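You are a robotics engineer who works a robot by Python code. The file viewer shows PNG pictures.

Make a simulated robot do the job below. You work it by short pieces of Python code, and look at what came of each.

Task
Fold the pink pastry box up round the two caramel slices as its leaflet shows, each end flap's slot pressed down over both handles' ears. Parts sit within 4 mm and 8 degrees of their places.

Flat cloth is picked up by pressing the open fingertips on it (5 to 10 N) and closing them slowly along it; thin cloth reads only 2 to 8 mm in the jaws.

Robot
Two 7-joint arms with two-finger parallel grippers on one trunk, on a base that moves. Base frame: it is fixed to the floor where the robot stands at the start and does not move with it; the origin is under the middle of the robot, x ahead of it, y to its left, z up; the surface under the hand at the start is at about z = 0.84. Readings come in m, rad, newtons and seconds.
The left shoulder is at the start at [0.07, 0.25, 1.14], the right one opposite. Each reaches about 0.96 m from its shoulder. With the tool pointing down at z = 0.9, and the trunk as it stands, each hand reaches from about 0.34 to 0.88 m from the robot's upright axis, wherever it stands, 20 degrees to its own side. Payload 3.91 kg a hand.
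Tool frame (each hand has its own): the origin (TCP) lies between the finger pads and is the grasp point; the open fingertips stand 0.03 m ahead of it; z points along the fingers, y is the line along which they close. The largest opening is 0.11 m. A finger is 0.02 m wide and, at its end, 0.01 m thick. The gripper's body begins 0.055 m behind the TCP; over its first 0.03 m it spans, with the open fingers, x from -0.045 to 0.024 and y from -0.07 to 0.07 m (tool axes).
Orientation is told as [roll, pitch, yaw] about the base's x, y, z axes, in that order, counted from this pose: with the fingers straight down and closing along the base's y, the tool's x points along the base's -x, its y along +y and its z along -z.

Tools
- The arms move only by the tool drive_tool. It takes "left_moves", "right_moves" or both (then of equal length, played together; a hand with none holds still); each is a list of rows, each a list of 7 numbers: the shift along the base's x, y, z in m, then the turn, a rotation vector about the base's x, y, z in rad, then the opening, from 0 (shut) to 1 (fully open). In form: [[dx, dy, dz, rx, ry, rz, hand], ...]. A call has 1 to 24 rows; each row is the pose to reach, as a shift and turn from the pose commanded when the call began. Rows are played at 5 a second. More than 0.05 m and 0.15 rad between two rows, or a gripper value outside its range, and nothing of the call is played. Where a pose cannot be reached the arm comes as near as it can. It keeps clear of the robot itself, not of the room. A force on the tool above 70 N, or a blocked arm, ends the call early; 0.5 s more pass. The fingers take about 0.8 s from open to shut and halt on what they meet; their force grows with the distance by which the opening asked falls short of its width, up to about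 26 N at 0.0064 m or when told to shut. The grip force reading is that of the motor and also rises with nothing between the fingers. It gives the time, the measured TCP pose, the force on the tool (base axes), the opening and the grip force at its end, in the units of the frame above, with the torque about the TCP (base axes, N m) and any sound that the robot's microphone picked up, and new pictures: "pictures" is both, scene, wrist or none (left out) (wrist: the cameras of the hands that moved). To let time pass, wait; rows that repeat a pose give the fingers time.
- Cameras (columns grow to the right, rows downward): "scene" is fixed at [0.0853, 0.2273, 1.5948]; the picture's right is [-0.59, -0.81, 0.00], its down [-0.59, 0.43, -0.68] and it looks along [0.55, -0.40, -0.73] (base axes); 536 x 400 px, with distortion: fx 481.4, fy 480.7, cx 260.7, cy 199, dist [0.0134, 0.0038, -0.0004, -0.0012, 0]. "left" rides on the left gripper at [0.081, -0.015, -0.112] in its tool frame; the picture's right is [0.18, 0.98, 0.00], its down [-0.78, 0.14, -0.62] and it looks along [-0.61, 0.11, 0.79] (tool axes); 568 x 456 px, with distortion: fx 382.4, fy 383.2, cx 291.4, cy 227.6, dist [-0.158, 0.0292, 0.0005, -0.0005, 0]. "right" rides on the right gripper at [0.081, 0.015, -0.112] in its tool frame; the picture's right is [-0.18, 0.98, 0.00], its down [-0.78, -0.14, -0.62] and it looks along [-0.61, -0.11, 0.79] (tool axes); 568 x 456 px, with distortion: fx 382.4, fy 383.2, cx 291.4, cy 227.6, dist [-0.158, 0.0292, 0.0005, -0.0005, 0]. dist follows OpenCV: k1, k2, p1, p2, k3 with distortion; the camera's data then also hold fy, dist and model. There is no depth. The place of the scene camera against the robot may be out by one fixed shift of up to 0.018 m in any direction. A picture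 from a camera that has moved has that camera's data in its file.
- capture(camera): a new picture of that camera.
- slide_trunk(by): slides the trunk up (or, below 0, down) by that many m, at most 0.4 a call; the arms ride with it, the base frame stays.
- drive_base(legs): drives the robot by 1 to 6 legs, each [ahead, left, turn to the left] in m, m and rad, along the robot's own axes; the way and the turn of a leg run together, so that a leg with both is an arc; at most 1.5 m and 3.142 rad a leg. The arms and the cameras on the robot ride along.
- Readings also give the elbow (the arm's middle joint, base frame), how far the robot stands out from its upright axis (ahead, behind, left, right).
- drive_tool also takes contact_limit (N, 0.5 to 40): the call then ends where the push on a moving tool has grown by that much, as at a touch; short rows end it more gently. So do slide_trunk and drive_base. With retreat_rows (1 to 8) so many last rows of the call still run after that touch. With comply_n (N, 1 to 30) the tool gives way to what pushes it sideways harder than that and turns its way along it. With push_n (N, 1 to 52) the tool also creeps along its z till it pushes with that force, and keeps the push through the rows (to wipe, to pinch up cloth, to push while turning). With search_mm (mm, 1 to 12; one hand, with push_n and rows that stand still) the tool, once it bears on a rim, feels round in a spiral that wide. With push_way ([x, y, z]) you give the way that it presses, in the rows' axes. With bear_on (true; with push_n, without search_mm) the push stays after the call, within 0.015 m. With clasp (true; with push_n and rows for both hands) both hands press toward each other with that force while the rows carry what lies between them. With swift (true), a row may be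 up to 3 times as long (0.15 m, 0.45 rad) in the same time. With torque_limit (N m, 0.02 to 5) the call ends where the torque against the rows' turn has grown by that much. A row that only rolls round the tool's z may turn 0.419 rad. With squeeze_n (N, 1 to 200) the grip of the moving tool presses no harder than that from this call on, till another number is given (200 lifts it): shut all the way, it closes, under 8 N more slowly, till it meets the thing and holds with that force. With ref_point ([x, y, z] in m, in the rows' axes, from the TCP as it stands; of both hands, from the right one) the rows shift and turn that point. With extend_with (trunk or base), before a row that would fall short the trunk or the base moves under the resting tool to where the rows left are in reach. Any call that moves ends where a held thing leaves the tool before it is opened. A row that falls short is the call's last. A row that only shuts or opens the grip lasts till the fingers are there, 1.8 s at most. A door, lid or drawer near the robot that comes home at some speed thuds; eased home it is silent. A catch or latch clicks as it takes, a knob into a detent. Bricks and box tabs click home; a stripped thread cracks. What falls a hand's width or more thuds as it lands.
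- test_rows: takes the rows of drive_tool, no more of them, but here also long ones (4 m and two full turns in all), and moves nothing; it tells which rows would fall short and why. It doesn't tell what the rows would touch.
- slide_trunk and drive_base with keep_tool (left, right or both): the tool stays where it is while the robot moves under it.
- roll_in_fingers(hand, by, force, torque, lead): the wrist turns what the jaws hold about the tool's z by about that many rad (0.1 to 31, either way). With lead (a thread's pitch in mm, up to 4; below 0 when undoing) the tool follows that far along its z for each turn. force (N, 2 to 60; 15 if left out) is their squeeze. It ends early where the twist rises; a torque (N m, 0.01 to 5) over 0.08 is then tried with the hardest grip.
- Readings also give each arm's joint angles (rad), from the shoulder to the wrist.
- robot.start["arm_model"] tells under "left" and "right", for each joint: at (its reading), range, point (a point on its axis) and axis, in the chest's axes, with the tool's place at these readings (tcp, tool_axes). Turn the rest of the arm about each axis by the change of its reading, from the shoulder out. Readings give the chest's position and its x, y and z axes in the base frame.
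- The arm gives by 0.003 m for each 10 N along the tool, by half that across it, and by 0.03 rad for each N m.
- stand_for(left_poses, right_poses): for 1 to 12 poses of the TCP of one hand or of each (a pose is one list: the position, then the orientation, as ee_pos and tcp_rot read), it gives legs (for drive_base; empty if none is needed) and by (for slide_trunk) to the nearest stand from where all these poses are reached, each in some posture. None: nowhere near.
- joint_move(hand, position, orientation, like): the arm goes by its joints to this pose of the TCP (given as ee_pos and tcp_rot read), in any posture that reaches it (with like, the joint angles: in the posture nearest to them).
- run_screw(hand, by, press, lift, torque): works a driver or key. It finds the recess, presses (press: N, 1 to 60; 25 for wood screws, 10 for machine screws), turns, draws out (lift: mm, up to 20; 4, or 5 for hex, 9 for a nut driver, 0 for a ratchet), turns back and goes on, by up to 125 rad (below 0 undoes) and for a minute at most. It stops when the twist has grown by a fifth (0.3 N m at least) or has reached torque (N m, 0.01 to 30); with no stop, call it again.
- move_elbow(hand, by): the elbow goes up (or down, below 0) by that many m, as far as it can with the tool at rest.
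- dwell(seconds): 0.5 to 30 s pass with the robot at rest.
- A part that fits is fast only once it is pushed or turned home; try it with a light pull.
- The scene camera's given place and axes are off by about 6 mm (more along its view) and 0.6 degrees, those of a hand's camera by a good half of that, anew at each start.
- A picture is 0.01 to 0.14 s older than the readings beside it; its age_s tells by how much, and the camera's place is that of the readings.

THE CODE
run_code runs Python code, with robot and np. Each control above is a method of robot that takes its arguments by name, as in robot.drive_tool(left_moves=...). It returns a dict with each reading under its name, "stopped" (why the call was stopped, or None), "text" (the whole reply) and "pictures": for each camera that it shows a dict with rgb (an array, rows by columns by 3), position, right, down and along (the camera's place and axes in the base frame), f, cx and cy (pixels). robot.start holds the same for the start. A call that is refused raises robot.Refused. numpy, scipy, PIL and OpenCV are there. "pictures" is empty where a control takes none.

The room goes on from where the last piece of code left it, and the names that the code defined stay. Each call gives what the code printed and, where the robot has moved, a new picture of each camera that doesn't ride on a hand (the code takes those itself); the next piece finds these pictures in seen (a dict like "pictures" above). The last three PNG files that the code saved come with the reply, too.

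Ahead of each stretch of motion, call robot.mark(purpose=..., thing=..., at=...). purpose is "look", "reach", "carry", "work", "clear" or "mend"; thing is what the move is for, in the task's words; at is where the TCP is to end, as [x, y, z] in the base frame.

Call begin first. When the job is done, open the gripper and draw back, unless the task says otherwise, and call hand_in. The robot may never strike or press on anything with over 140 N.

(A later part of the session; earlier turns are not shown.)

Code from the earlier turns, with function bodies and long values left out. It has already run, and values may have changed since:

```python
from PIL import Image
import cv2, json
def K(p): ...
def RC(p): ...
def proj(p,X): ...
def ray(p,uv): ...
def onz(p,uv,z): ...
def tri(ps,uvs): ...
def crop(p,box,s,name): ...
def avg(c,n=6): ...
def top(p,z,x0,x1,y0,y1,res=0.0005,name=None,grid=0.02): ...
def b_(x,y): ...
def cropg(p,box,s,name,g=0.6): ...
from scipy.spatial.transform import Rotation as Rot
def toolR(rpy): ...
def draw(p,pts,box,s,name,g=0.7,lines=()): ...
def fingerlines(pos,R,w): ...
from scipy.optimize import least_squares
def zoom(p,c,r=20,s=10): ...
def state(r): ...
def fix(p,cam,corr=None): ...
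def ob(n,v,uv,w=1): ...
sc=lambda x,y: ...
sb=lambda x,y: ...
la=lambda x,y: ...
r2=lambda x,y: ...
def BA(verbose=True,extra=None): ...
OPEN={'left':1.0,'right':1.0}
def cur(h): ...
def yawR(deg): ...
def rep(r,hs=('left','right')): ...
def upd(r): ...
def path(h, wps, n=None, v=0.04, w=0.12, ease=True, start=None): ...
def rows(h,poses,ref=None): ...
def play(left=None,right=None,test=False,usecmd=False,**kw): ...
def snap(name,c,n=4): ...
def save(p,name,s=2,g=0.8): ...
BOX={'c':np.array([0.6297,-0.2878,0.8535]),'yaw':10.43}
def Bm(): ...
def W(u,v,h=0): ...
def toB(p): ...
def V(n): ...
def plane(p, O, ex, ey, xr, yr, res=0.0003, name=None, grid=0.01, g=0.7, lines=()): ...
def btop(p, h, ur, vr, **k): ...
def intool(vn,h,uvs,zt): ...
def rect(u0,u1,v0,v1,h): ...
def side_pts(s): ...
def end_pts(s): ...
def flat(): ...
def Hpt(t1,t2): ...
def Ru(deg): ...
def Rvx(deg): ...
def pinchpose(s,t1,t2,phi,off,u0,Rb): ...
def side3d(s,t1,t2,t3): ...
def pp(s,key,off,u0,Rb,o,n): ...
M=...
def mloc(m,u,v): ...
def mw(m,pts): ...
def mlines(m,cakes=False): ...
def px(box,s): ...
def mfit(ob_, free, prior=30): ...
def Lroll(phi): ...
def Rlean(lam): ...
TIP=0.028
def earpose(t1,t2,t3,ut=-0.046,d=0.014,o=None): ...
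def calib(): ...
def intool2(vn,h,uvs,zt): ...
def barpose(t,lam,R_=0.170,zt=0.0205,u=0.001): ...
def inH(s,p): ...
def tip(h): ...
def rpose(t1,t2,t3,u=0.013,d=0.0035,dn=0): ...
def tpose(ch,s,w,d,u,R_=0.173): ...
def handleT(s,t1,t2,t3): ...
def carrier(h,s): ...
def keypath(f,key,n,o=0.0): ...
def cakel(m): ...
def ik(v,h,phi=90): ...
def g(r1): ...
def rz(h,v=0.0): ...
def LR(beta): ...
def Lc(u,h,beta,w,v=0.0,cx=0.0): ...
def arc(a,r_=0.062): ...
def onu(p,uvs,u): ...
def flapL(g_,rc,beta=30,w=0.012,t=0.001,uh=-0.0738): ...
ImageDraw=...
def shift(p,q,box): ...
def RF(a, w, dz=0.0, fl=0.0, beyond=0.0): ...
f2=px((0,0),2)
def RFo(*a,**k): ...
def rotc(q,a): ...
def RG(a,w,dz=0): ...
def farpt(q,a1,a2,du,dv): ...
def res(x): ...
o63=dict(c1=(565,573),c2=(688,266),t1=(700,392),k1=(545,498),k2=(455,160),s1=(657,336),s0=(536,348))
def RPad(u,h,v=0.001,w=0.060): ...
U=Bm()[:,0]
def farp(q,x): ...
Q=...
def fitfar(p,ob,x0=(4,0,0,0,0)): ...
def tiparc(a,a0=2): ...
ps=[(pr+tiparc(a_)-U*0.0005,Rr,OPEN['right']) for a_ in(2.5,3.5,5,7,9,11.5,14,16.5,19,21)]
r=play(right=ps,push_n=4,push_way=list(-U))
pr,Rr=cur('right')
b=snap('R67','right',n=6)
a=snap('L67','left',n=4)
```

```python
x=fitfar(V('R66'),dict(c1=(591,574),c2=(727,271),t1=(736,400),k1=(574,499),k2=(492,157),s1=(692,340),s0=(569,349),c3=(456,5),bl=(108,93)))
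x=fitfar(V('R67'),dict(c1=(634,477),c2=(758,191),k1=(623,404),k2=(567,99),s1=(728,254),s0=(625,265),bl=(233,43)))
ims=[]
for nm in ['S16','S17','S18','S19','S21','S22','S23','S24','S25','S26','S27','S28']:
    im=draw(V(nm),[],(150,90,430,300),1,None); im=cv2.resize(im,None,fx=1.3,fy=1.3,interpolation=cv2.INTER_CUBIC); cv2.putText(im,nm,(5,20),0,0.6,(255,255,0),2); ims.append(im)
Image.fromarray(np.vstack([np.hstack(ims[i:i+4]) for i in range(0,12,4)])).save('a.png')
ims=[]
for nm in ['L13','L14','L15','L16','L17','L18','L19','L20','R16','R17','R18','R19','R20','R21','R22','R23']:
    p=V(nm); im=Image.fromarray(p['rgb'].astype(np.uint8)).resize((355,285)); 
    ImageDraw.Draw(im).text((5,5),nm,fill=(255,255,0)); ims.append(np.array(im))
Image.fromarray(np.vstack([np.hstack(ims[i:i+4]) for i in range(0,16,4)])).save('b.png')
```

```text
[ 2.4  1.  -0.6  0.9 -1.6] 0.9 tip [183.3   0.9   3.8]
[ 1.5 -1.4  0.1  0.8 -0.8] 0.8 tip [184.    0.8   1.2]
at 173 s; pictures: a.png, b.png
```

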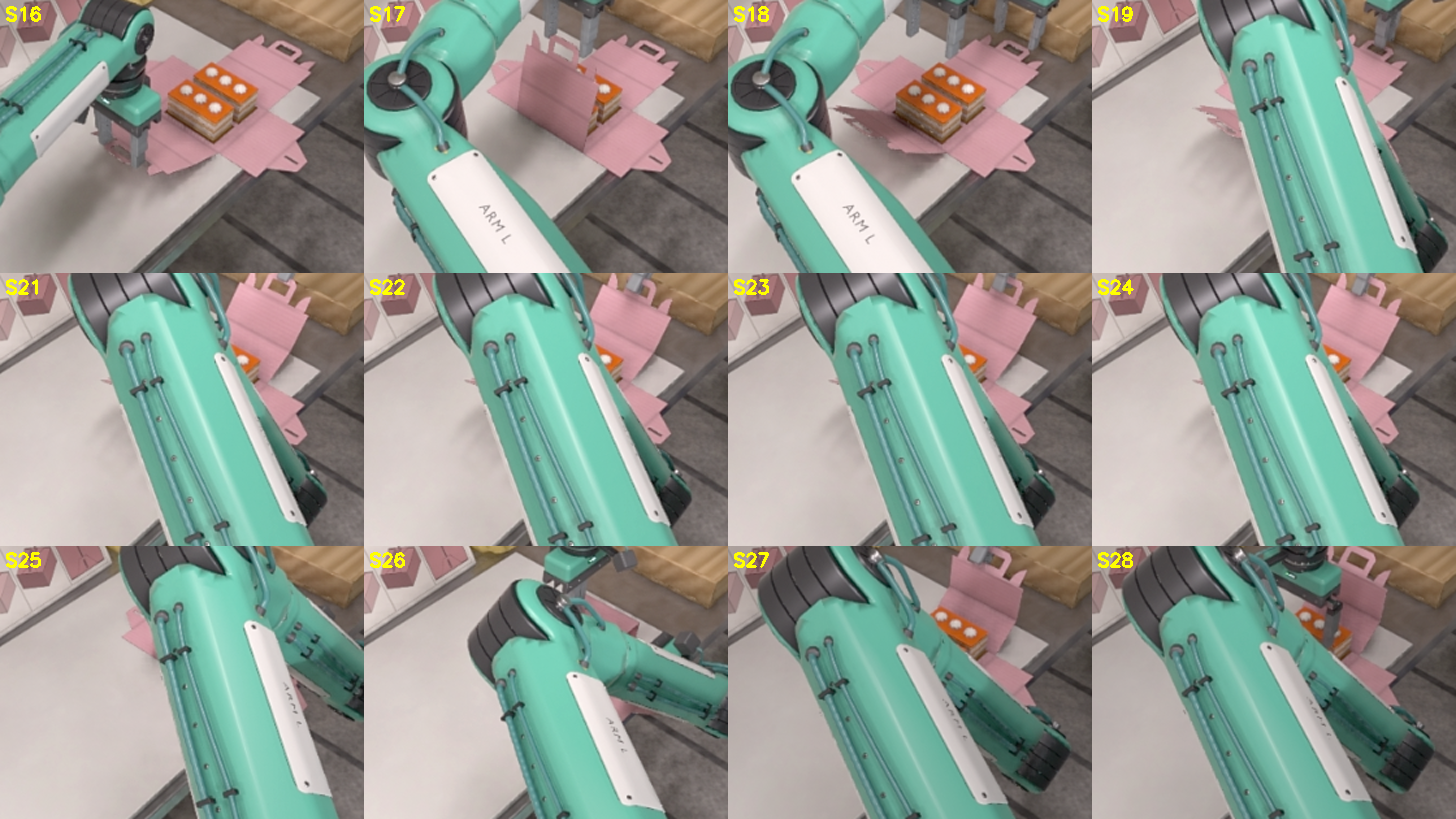

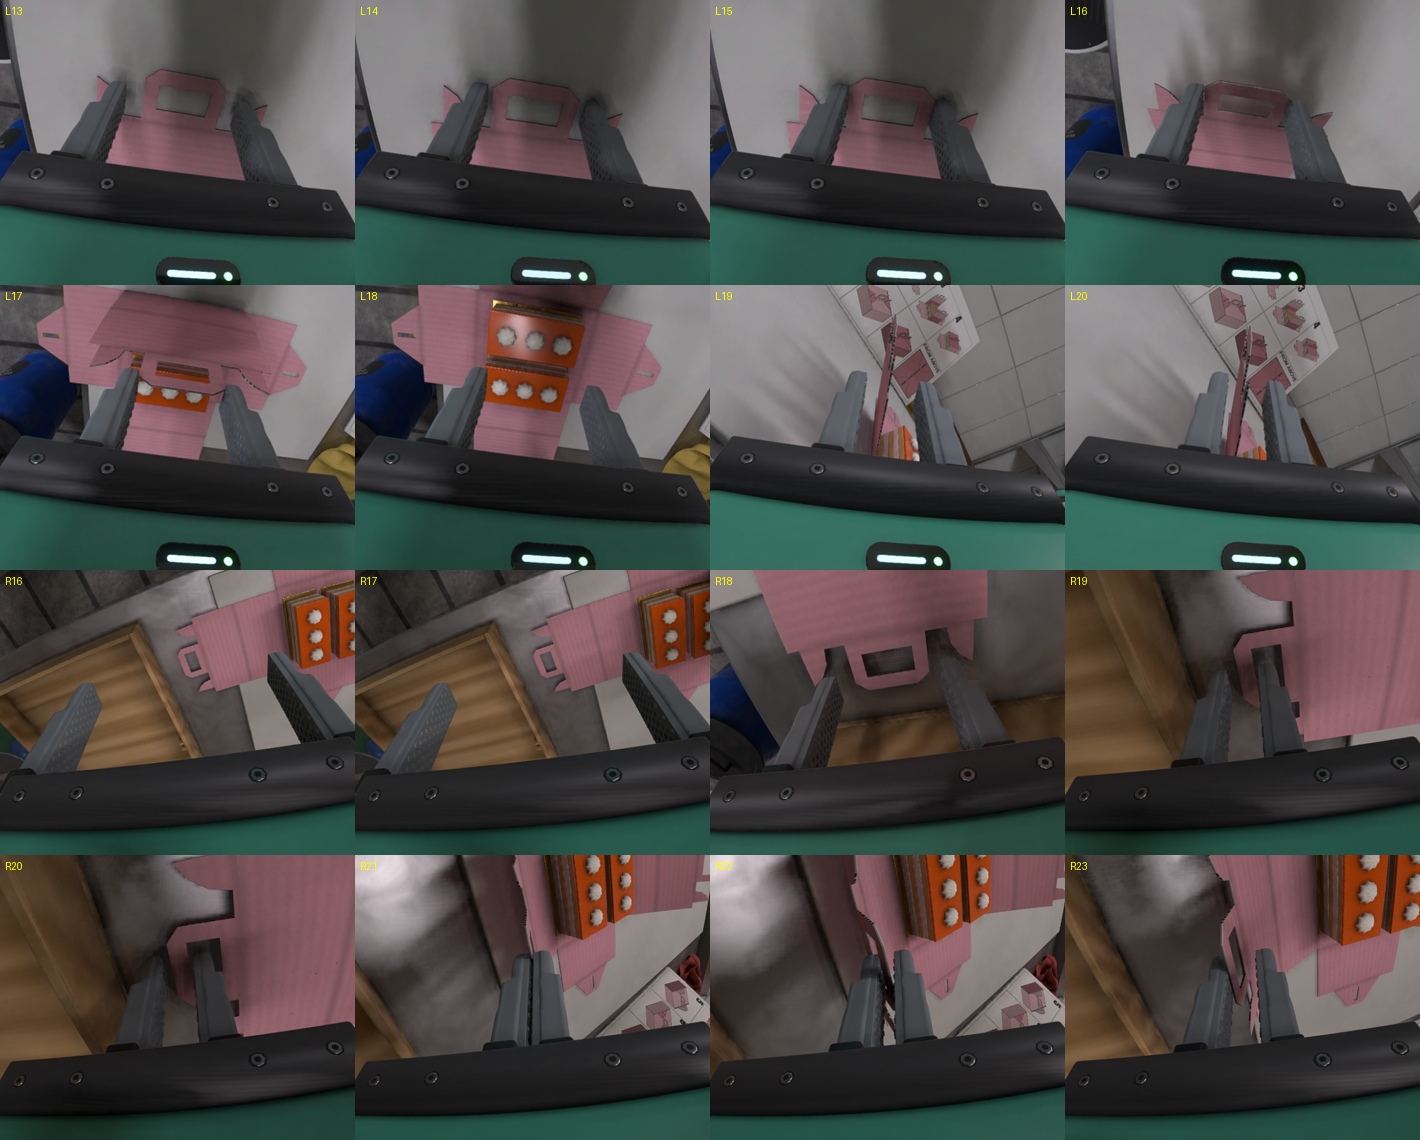

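```python
ims=[draw(V(nm),[],(240,100,380,230),5,None) for nm in('S17','S18')]
Image.fromarray(np.hstack(ims)).save('a.png')
draw(V('L17'),[],(30,0,520,260),3,'b.png')
ims=[draw(V(nm),[],(130,70,290,240),4,None) for nm in('S16','S19')]
Image.fromarray(np.hstack(ims)).save('c.png')
```

```text
at 173 s; pictures: a.png, b.png, c.png
```

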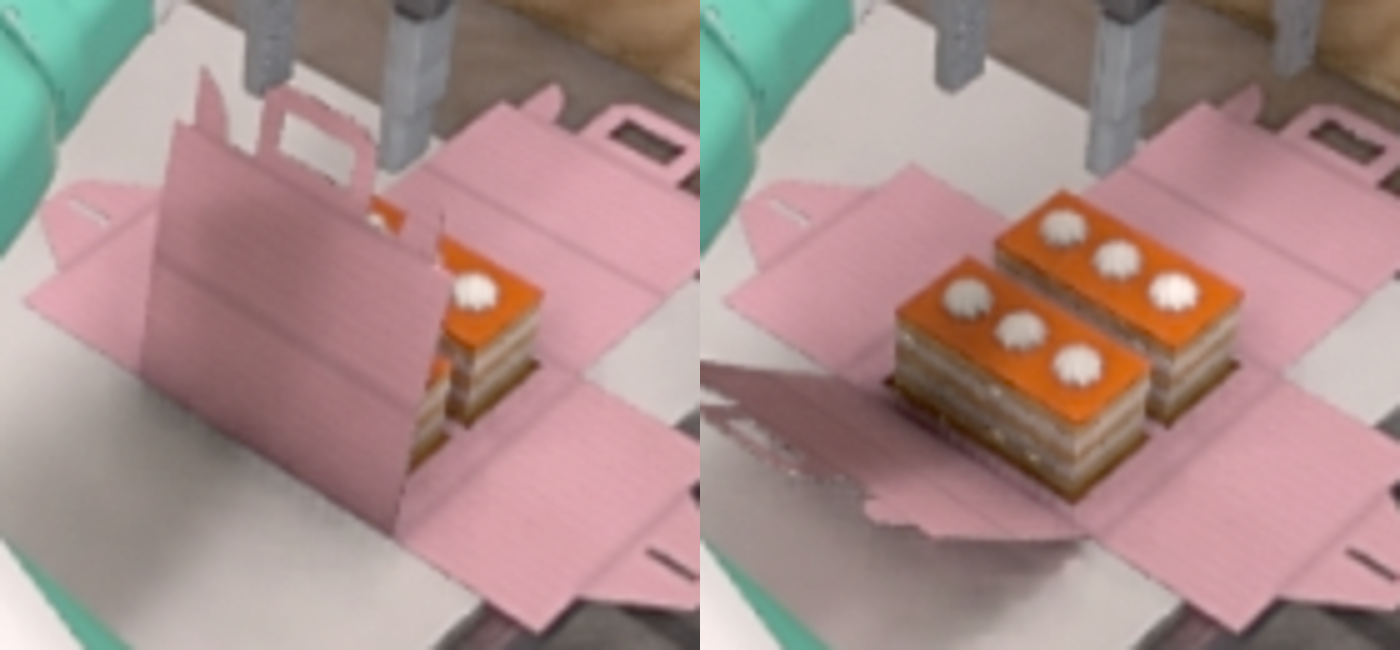

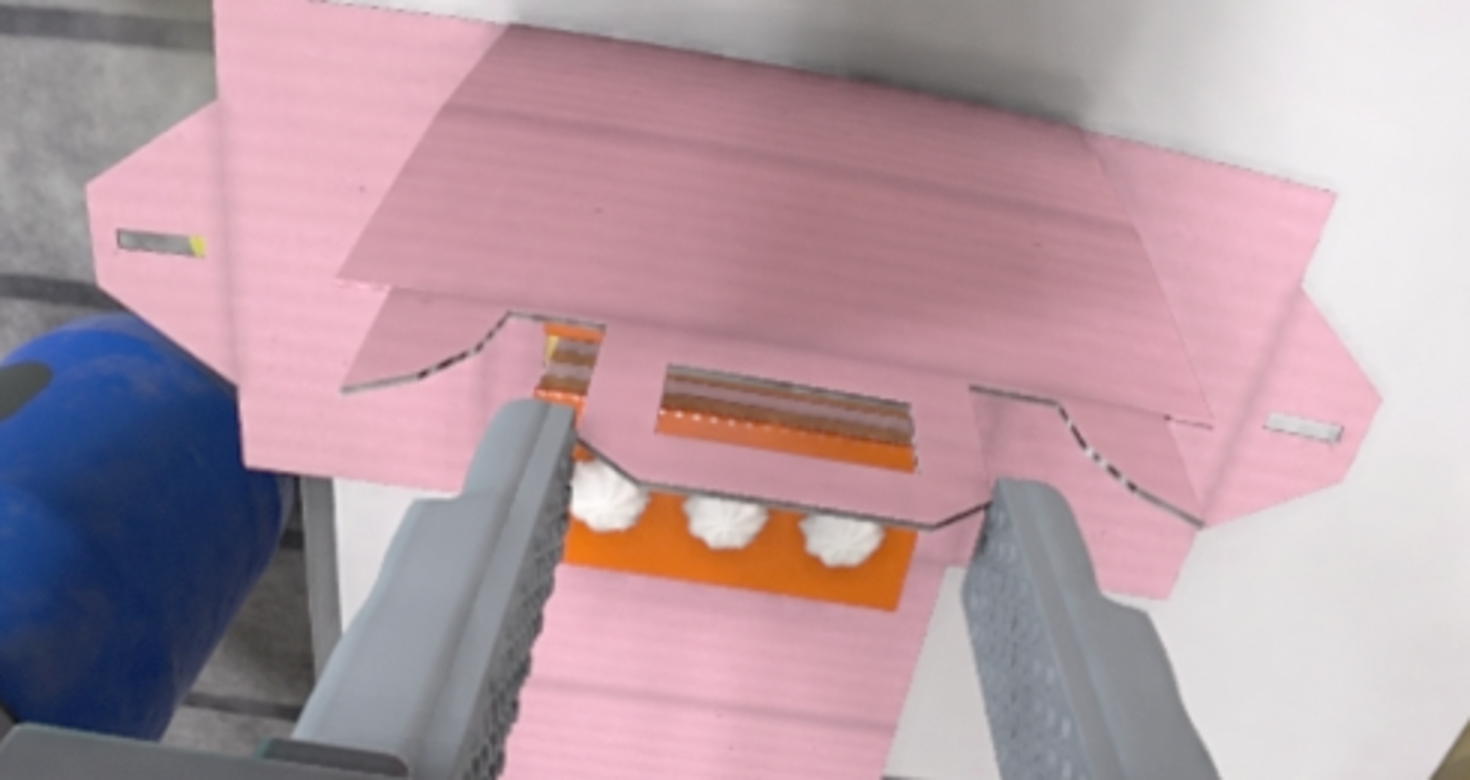

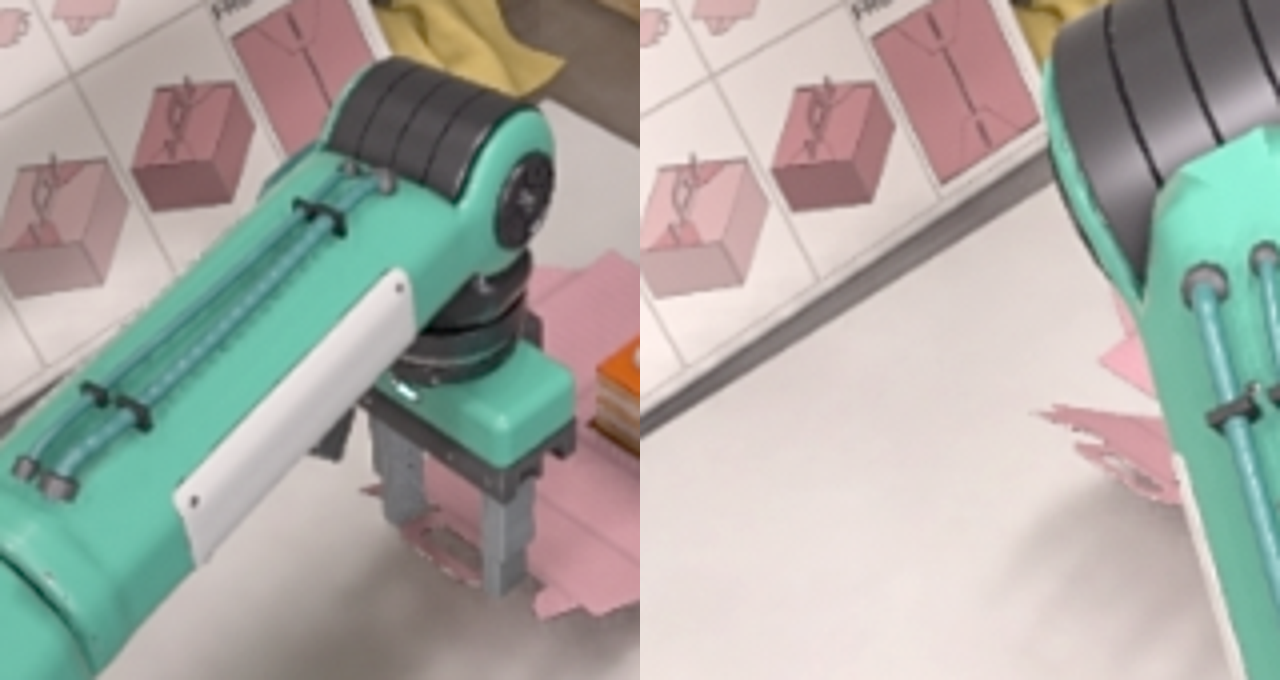

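```python
Rflip=yawR(BOX['yaw']-180)
g1=(W(-0.020,-0.0005,0.122+TIP),Rflip,0.026/0.11); g2=(W(-0.020,-0.0005,0.078+TIP),Rflip,0.020/0.11)
wps=[(W(0.125,0,0.095+TIP),Rvx(3)@yawR(BOX['yaw']-115),0.45),(W(0.05,0,0.128+TIP),yawR(BOX['yaw']-155),0.3),(W(-0.005,0,0.126+TIP),Rflip,0.026/0.11),(W(-0.020,-0.0005,0.108+TIP),Rflip,0.024/0.11),g2]
play(right=wps,test=True)
def turnpose(t,h=0.0695):
    Rz=Rot.from_euler('z',t,degrees=True).as_matrix()
    return BOX['c']+Rz@(W(-0.020,-0.0005,h+TIP)-BOX['c']),Rz@Rflip,0
play(right=[wps[1],g2]+[turnpose(t) for t in(45,90,135,180)],test=True)
robot.mark(purpose='reach',thing='handles, to turn the box',at=list(g2[0]))
ps=path('right',wps,v=0.03,w=0.13); print(len(ps))
r=play(right=ps); rep(r,['left'])
print(toB(tip('left'))*1000, toB(tip('right'))*1000)
b=snap('R68','right',n=6); a=snap('L68','left',n=4)
draw(b,[],(0,0,568,330),2,'c.png'); draw(a,[],(50,0,500,320),3,'a.png')
```

```text
every row is in reach
every row is in reach
16
t 176.9 stopped: None
  right pos [0.6131, -0.3014, 0.9618] rot [ 0.000e+00  1.000e-01 -1.693e+02] F [0.7, -1.0, 0.7] T [0.01, 0.03, 0.0] w 0.0197 gf 0.0
t 176.9 stopped: None
  left pos [0.563, -0.3115, 0.9507] rot [   0.5   60.2 -169. ] F [-0.1, -0.2, 1.6] T [-0.01, -0.05, -0.01] w 0.002 gf 13.7
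[-46.31066682  -0.09665656  82.29275052] [-19.44944881   0.51711475  79.300056  ]
at 177 s; pictures: scene, c.png, a.png
```

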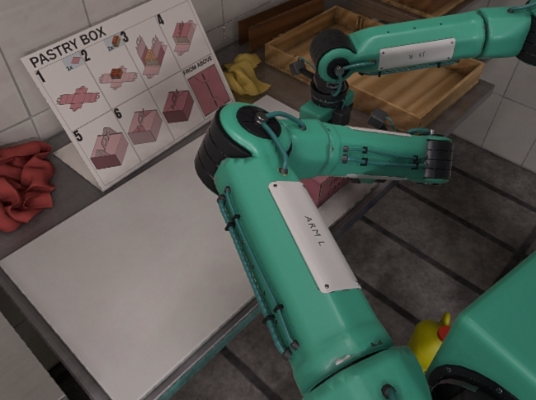

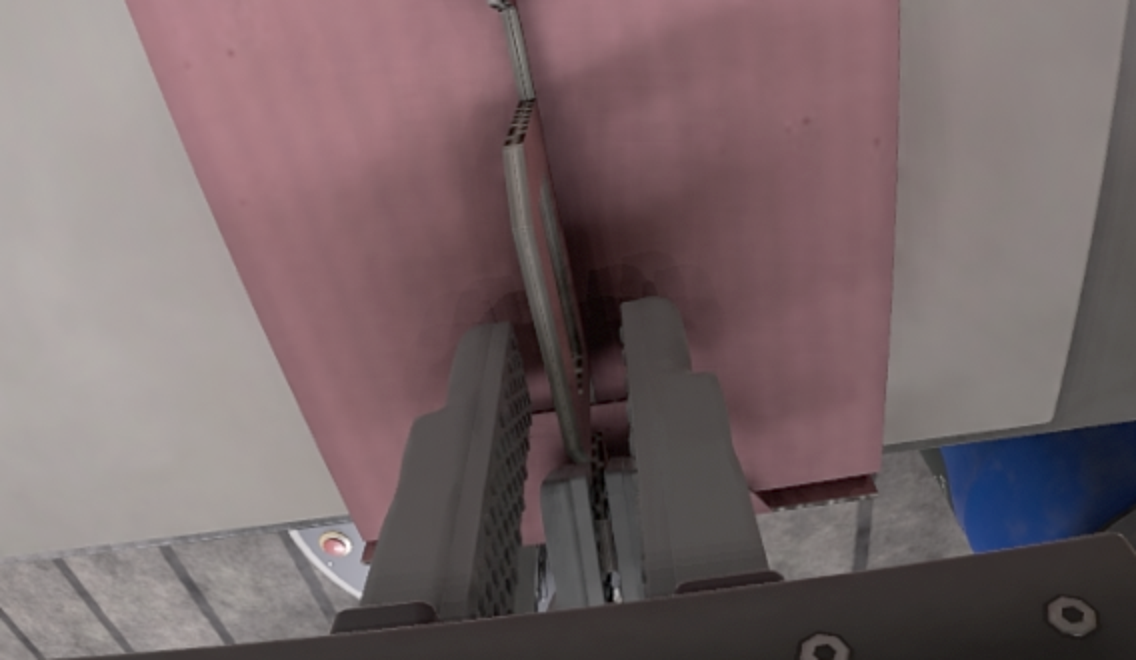

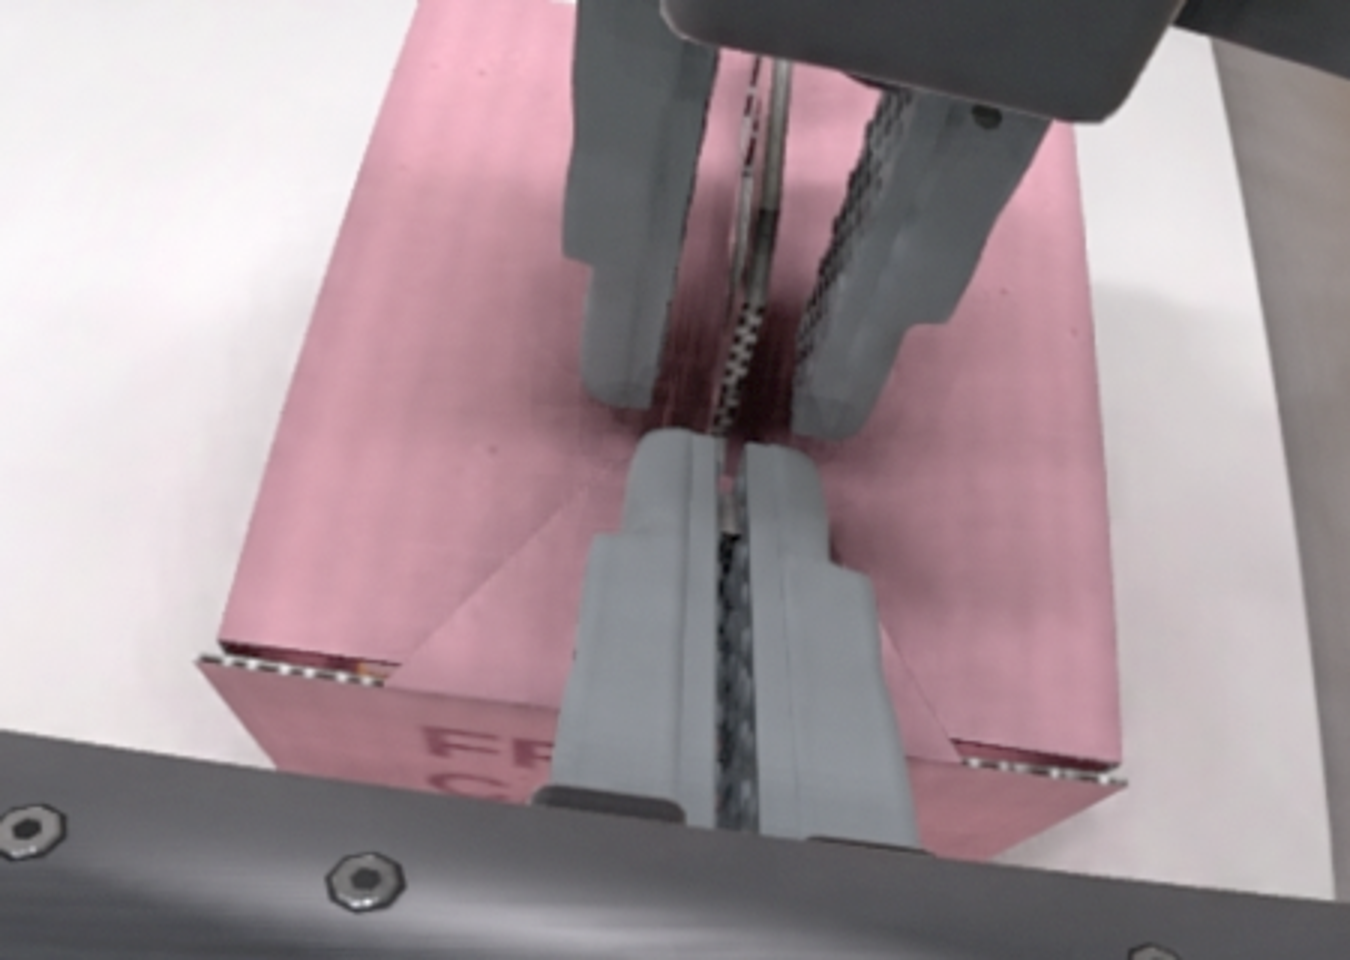

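```python
def Rh(h,w,u=-0.020,v=0.0): return W(u,v,h+TIP),Rflip,w/0.11
robot.mark(purpose='reach',thing='handles, to turn the box',at=list(Rh(0.0705,0)[0]))
r=play(right=[Rh(0.076,0.016),Rh(0.0725,0.012),Rh(0.0705,0.008),Rh(0.070,0.0045),Rh(0.070,0.001),Rh(0.070,0),Rh(0.070,0)],squeeze_n=22); rep(r,['left'])
pl,Rl=cur('left')
park=Lc(-0.130,0.104,30,0.060)
robot.mark(purpose='clear',thing='near end flap',at=list(park[0]))
ps=[(pl,Rl,0.005/0.11),(pl+[0,0,0.001],Rl,0.012/0.11)]
ps+=path('left',[Lc(-0.052,0.095,30,0.016),Lc(-0.075,0.106,30,0.03),park],start=ps[-1],v=0.016)
play(left=ps,test=True)
r=play(left=ps); rep(r,['right'])
b=snap('R69','right',n=6); a=snap('L69','left',n=6)
draw(b,[],(0,0,568,330),2,'c.png'); draw(a,[],(50,0,500,320),3,'a.png')
```

```text
t 178.5 stopped: None
  right pos [0.613, -0.3028, 0.9528] rot [ 1.00e-01 -5.00e-01 -1.69e+02] F [-0.3, 1.3, 0.8] T [0.0, -0.01, -0.04] w 0.0026 gf 26.2
t 178.5 stopped: None
  left pos [0.563, -0.3116, 0.9506] rot [   0.3   60.2 -169.1] F [-0.3, -0.3, 1.7] T [0.05, -0.01, -0.02] w 0.002 gf 14.0
every row is in reach
t 181.5 stopped: None
  left pos [0.48, -0.3276, 0.9709] rot [   0.2   60.2 -169.1] F [0.4, -0.1, 0.6] T [0.0, 0.01, 0.05] w 0.0602 gf 0.0
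t 181.5 stopped: None
  right pos [0.6132, -0.303, 0.9531] rot [ 1.00e-01 -5.00e-01 -1.69e+02] F [-0.4, 0.0, 1.6] T [0.02, -0.02, -0.03] w 0.0026 gf 26.1
at 182 s; pictures: scene, c.png, a.png
```

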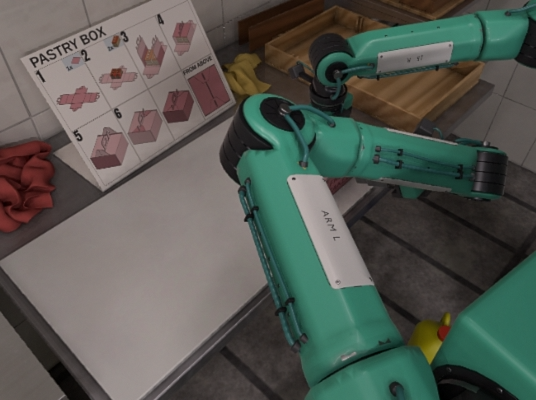

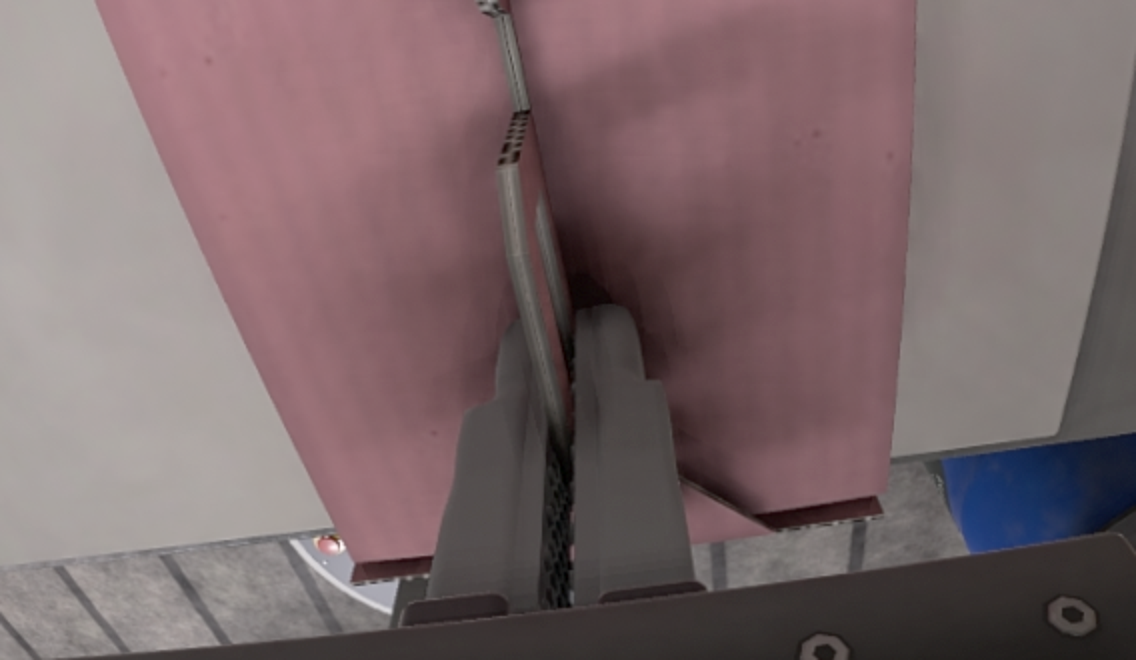

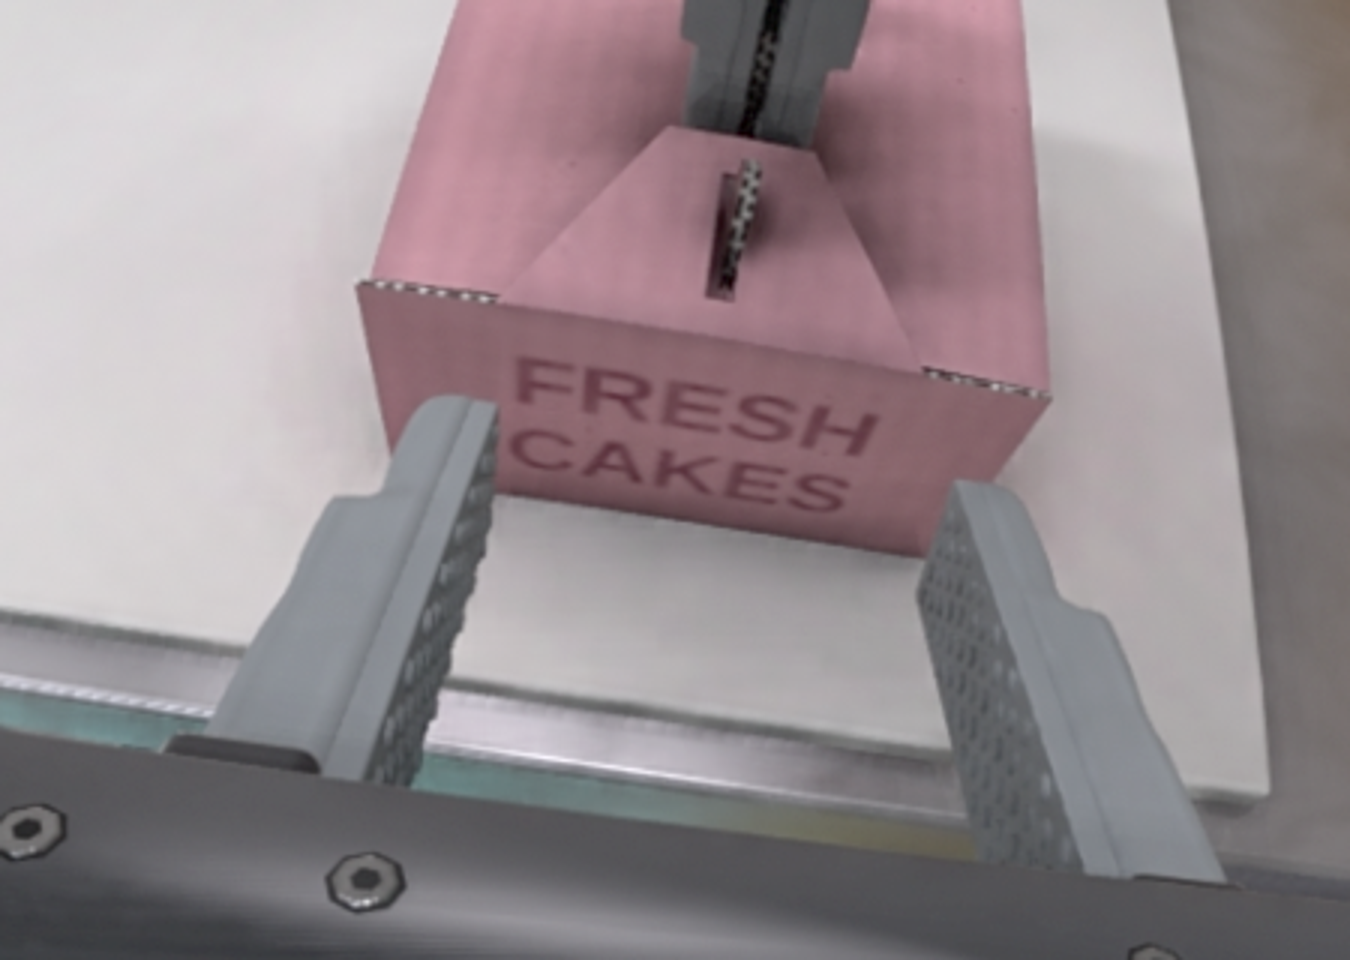

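```python
f3=px((50,0),3)
M['n1']=87;M['n2']=70
mfit([(a,(-144,66),f3(357,284)),(a,(-144,-66),f3(1052,399)),(a,(-183.5,14.5),f3(668,126)),(a,(-183.5,-14.5),f3(814,151)),(a,(-144,40),f3(497,299)),(a,(-144,-40),f3(922,372)),(a,(-72,30),f3(560,503)),(a,(-151,0),f3(719,298))][:6]+[(a,(-151,0),f3(719,298))],['n1','n2','y'])
draw(a,[],(50,0,500,320),3,'a.png',lines=mlines(M))
pr,Rr=cur('right'); C=BOX['c'].copy()
def turnpose(t):
    Rz=Rot.from_euler('z',t,degrees=True).as_matrix()
    return C+Rz@(pr-C),Rz@Rr,0
n=24; sp=np.ones(n); sp[:4]=[.2,.45,.7,.9]; sp[-4:]=[.9,.7,.45,.2]
T=np.cumsum(sp)/sp.sum()*177; print(np.round(np.radians(np.diff(T)).max(),3))
play(right=[turnpose(t) for t in T],test=True)
```

```text
{'n1': 89.7, 'n2': 69.1, 'y': -0.2965} res mm [1.  0.5 0.4 0.8 0.4 0.2 0.4]
0.151
every row is in reach
at 182 s; pictures: scene, a.png
```

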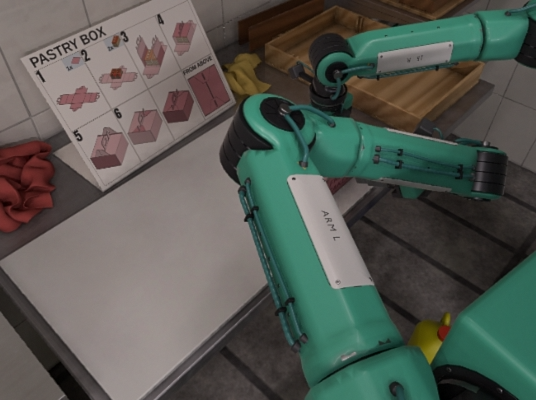

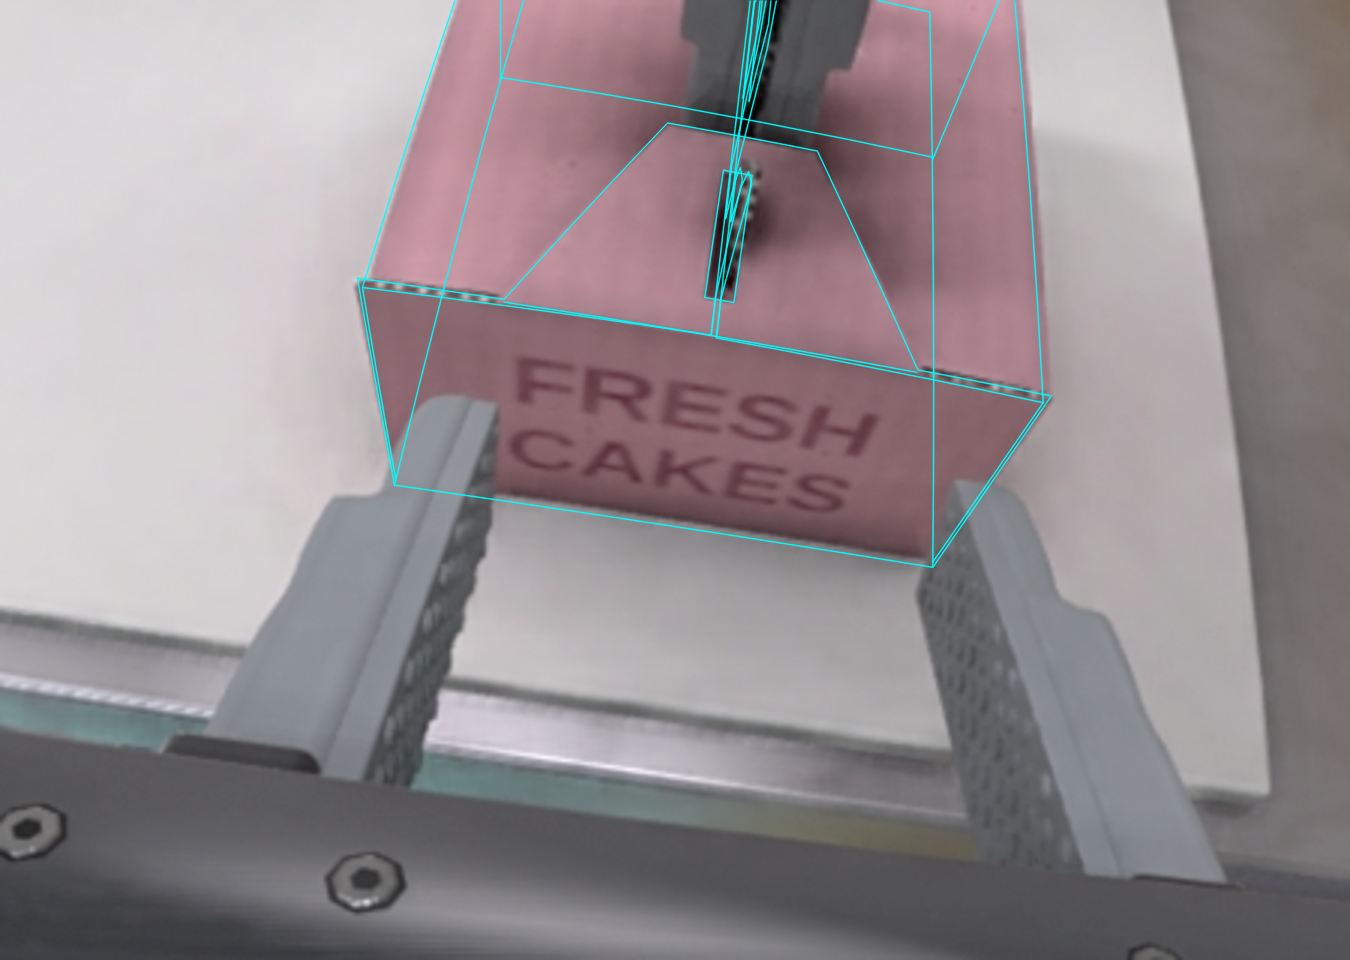

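```python
sp=np.ones(24); sp[:3]=[.3,.6,.9]; sp[-3:]=[.9,.6,.3]
T=np.cumsum(sp)/sp.sum()*180
robot.mark(purpose='carry',thing='pastry box, flat end wall over the table edge',at=list(turnpose(180)[0]))
r=play(right=[turnpose(t) for t in T]); rep(r,['left'])
print(toB(tip('right'))*1000)
M.update(f1=88,f2=69,n1=0,n2=0)
b=snap('R70','right',n=6); a=snap('L70','left',n=6)
draw(b,[],(0,0,568,330),2,'c.png',lines=mlines(M)); draw(a,[],(0,0,568,320),2,'a.png',lines=mlines(M,True))
```

```text
t 186.7 stopped: None
  right pos [0.6522, -0.2895, 0.953] rot [ 0.1 -0.5 10.9] F [1.1, -0.8, 0.5] T [0.02, -0.03, -0.03] w 0.0026 gf 25.8
t 186.7 stopped: None
  left pos [0.48, -0.3278, 0.9708] rot [ 1.000e-01  6.020e+01 -1.692e+02] F [-0.1, -0.5, -0.2] T [-0.02, -0.02, -0.02] w 0.0602 gf 0.0
[21.03902134  3.10999133 70.50090999]
at 187 s; pictures: scene, c.png, a.png
```

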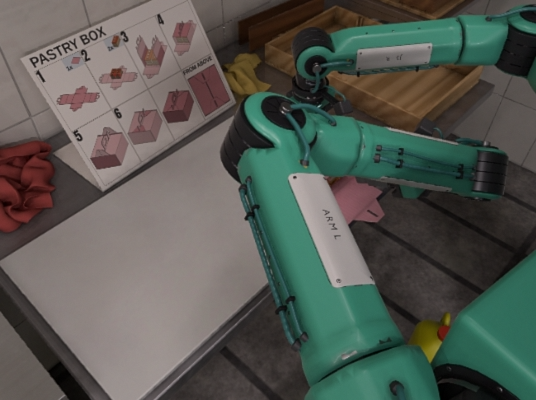

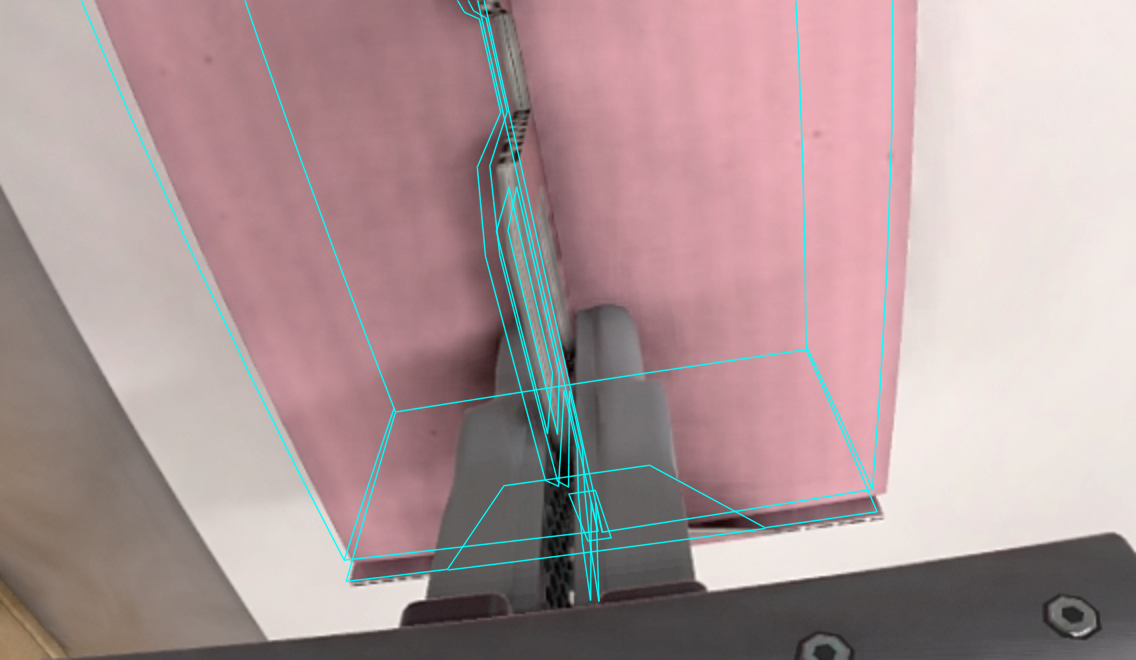

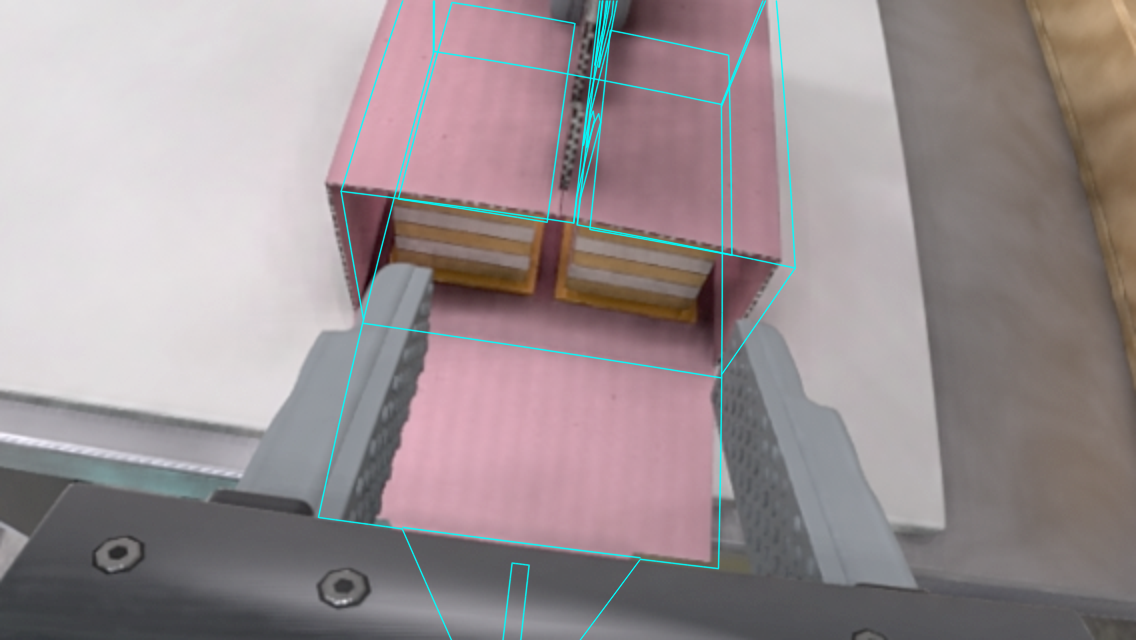

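```python
mfit([(a,(-70.5,134),f2(328,184)),(a,(-70.5,-134),f2(781,262)),(a,(-144.5,-66),f2(711,562)),(a,(-70.5,199),f2(559,216)),
      (b,(70.5,-134),f2(352,563)),(b,(70.5,134),f2(886,494)),(b,(144,-66),f2(353,584)),(b,(144,66),f2(884,517)),(b,(-28,202),f2(521,111))],['x','y','yaw','f1'])
gold=[[W(u,v,0.003) for u,v in [(.0535,s*.004),(-.0535,s*.004),(-.0535,s*.058),(.0535,s*.058)]] for s in(1,-1)]
draw(a,[],(140,60,420,300),5,'a.png',lines=mlines(M)+gold)
print(toB(tip('right'))*1000)
```

```text
{'x': 0.6331, 'y': -0.2934, 'yaw': 10.6, 'f1': 87.9} res mm [0.9 1.2 1.6 0.5 0.6 1.  0.9 0.5 1.6]
[19.7284781   0.31060638 70.50090999]
at 187 s; pictures: a.png
```

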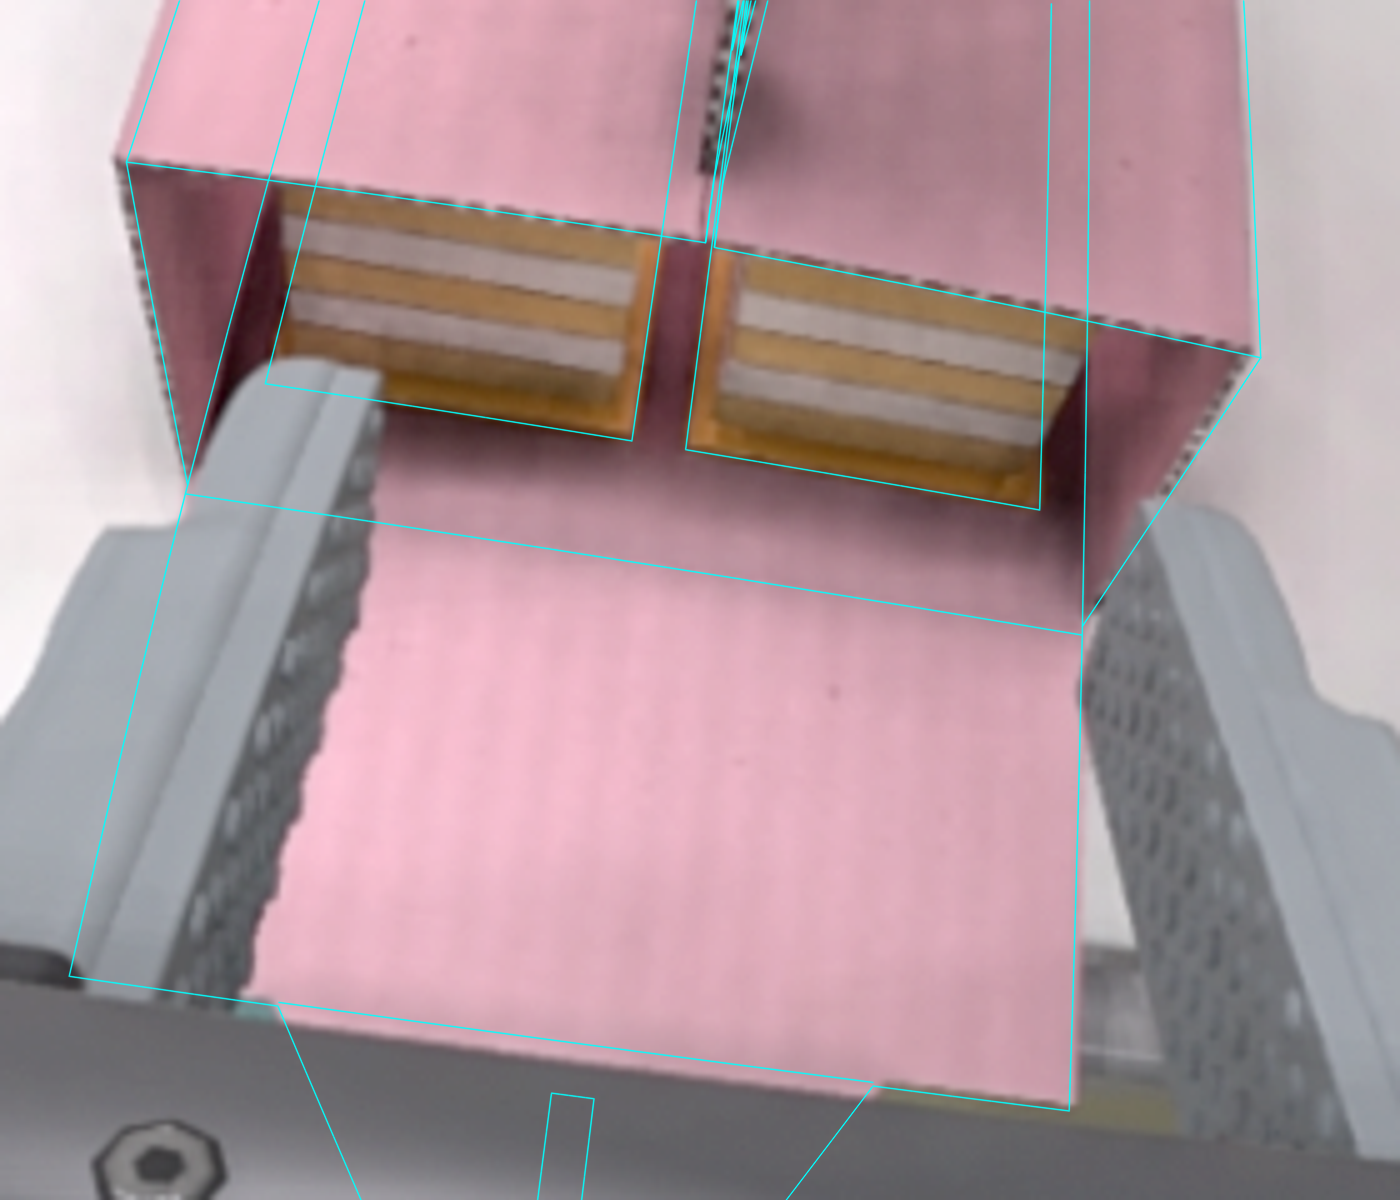

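```python
print(np.round(toB(onz(a,np.array([px((140,60),5)(1110,1055)]),0.842)[0])*1000),np.round(toB(onz(a,np.array([f2(100,452)]),0.842)[0])*1000))
LW=lambda u,h,w=0.092:Lc(u,h,30,w,cx=0.01)
wps=[LW(-0.150,0.065),LW(-0.155,0.020),LW(-0.153,-0.002),LW(-0.147,-0.006)]
play(left=wps+[LW(-0.136,-0.004)]+[LW(*arc(t)) for t in(10,30,60,87)],test=True)
robot.mark(purpose='reach',thing='second end wall',at=list(wps[-1][0]))
ps=path('left',wps,v=0.022); print(len(ps))
r=play(left=ps)
a=snap('L71','left',n=4); draw(a,[],(0,0,568,320),2,'a.png',lines=mlines(M))
```

```text
[-132.  -76.  -13.] [-131.  145.  -13.]
every row is in reach
8
t 188.8 stopped: None
  left pos [0.4602, -0.3254, 0.8537] rot [   0.    59.8 -169.2] F [0.7, 0.0, -0.5] T [-0.01, -0.01, -0.04] w 0.0922 gf 0.1
at 189 s; pictures: scene, a.png
```

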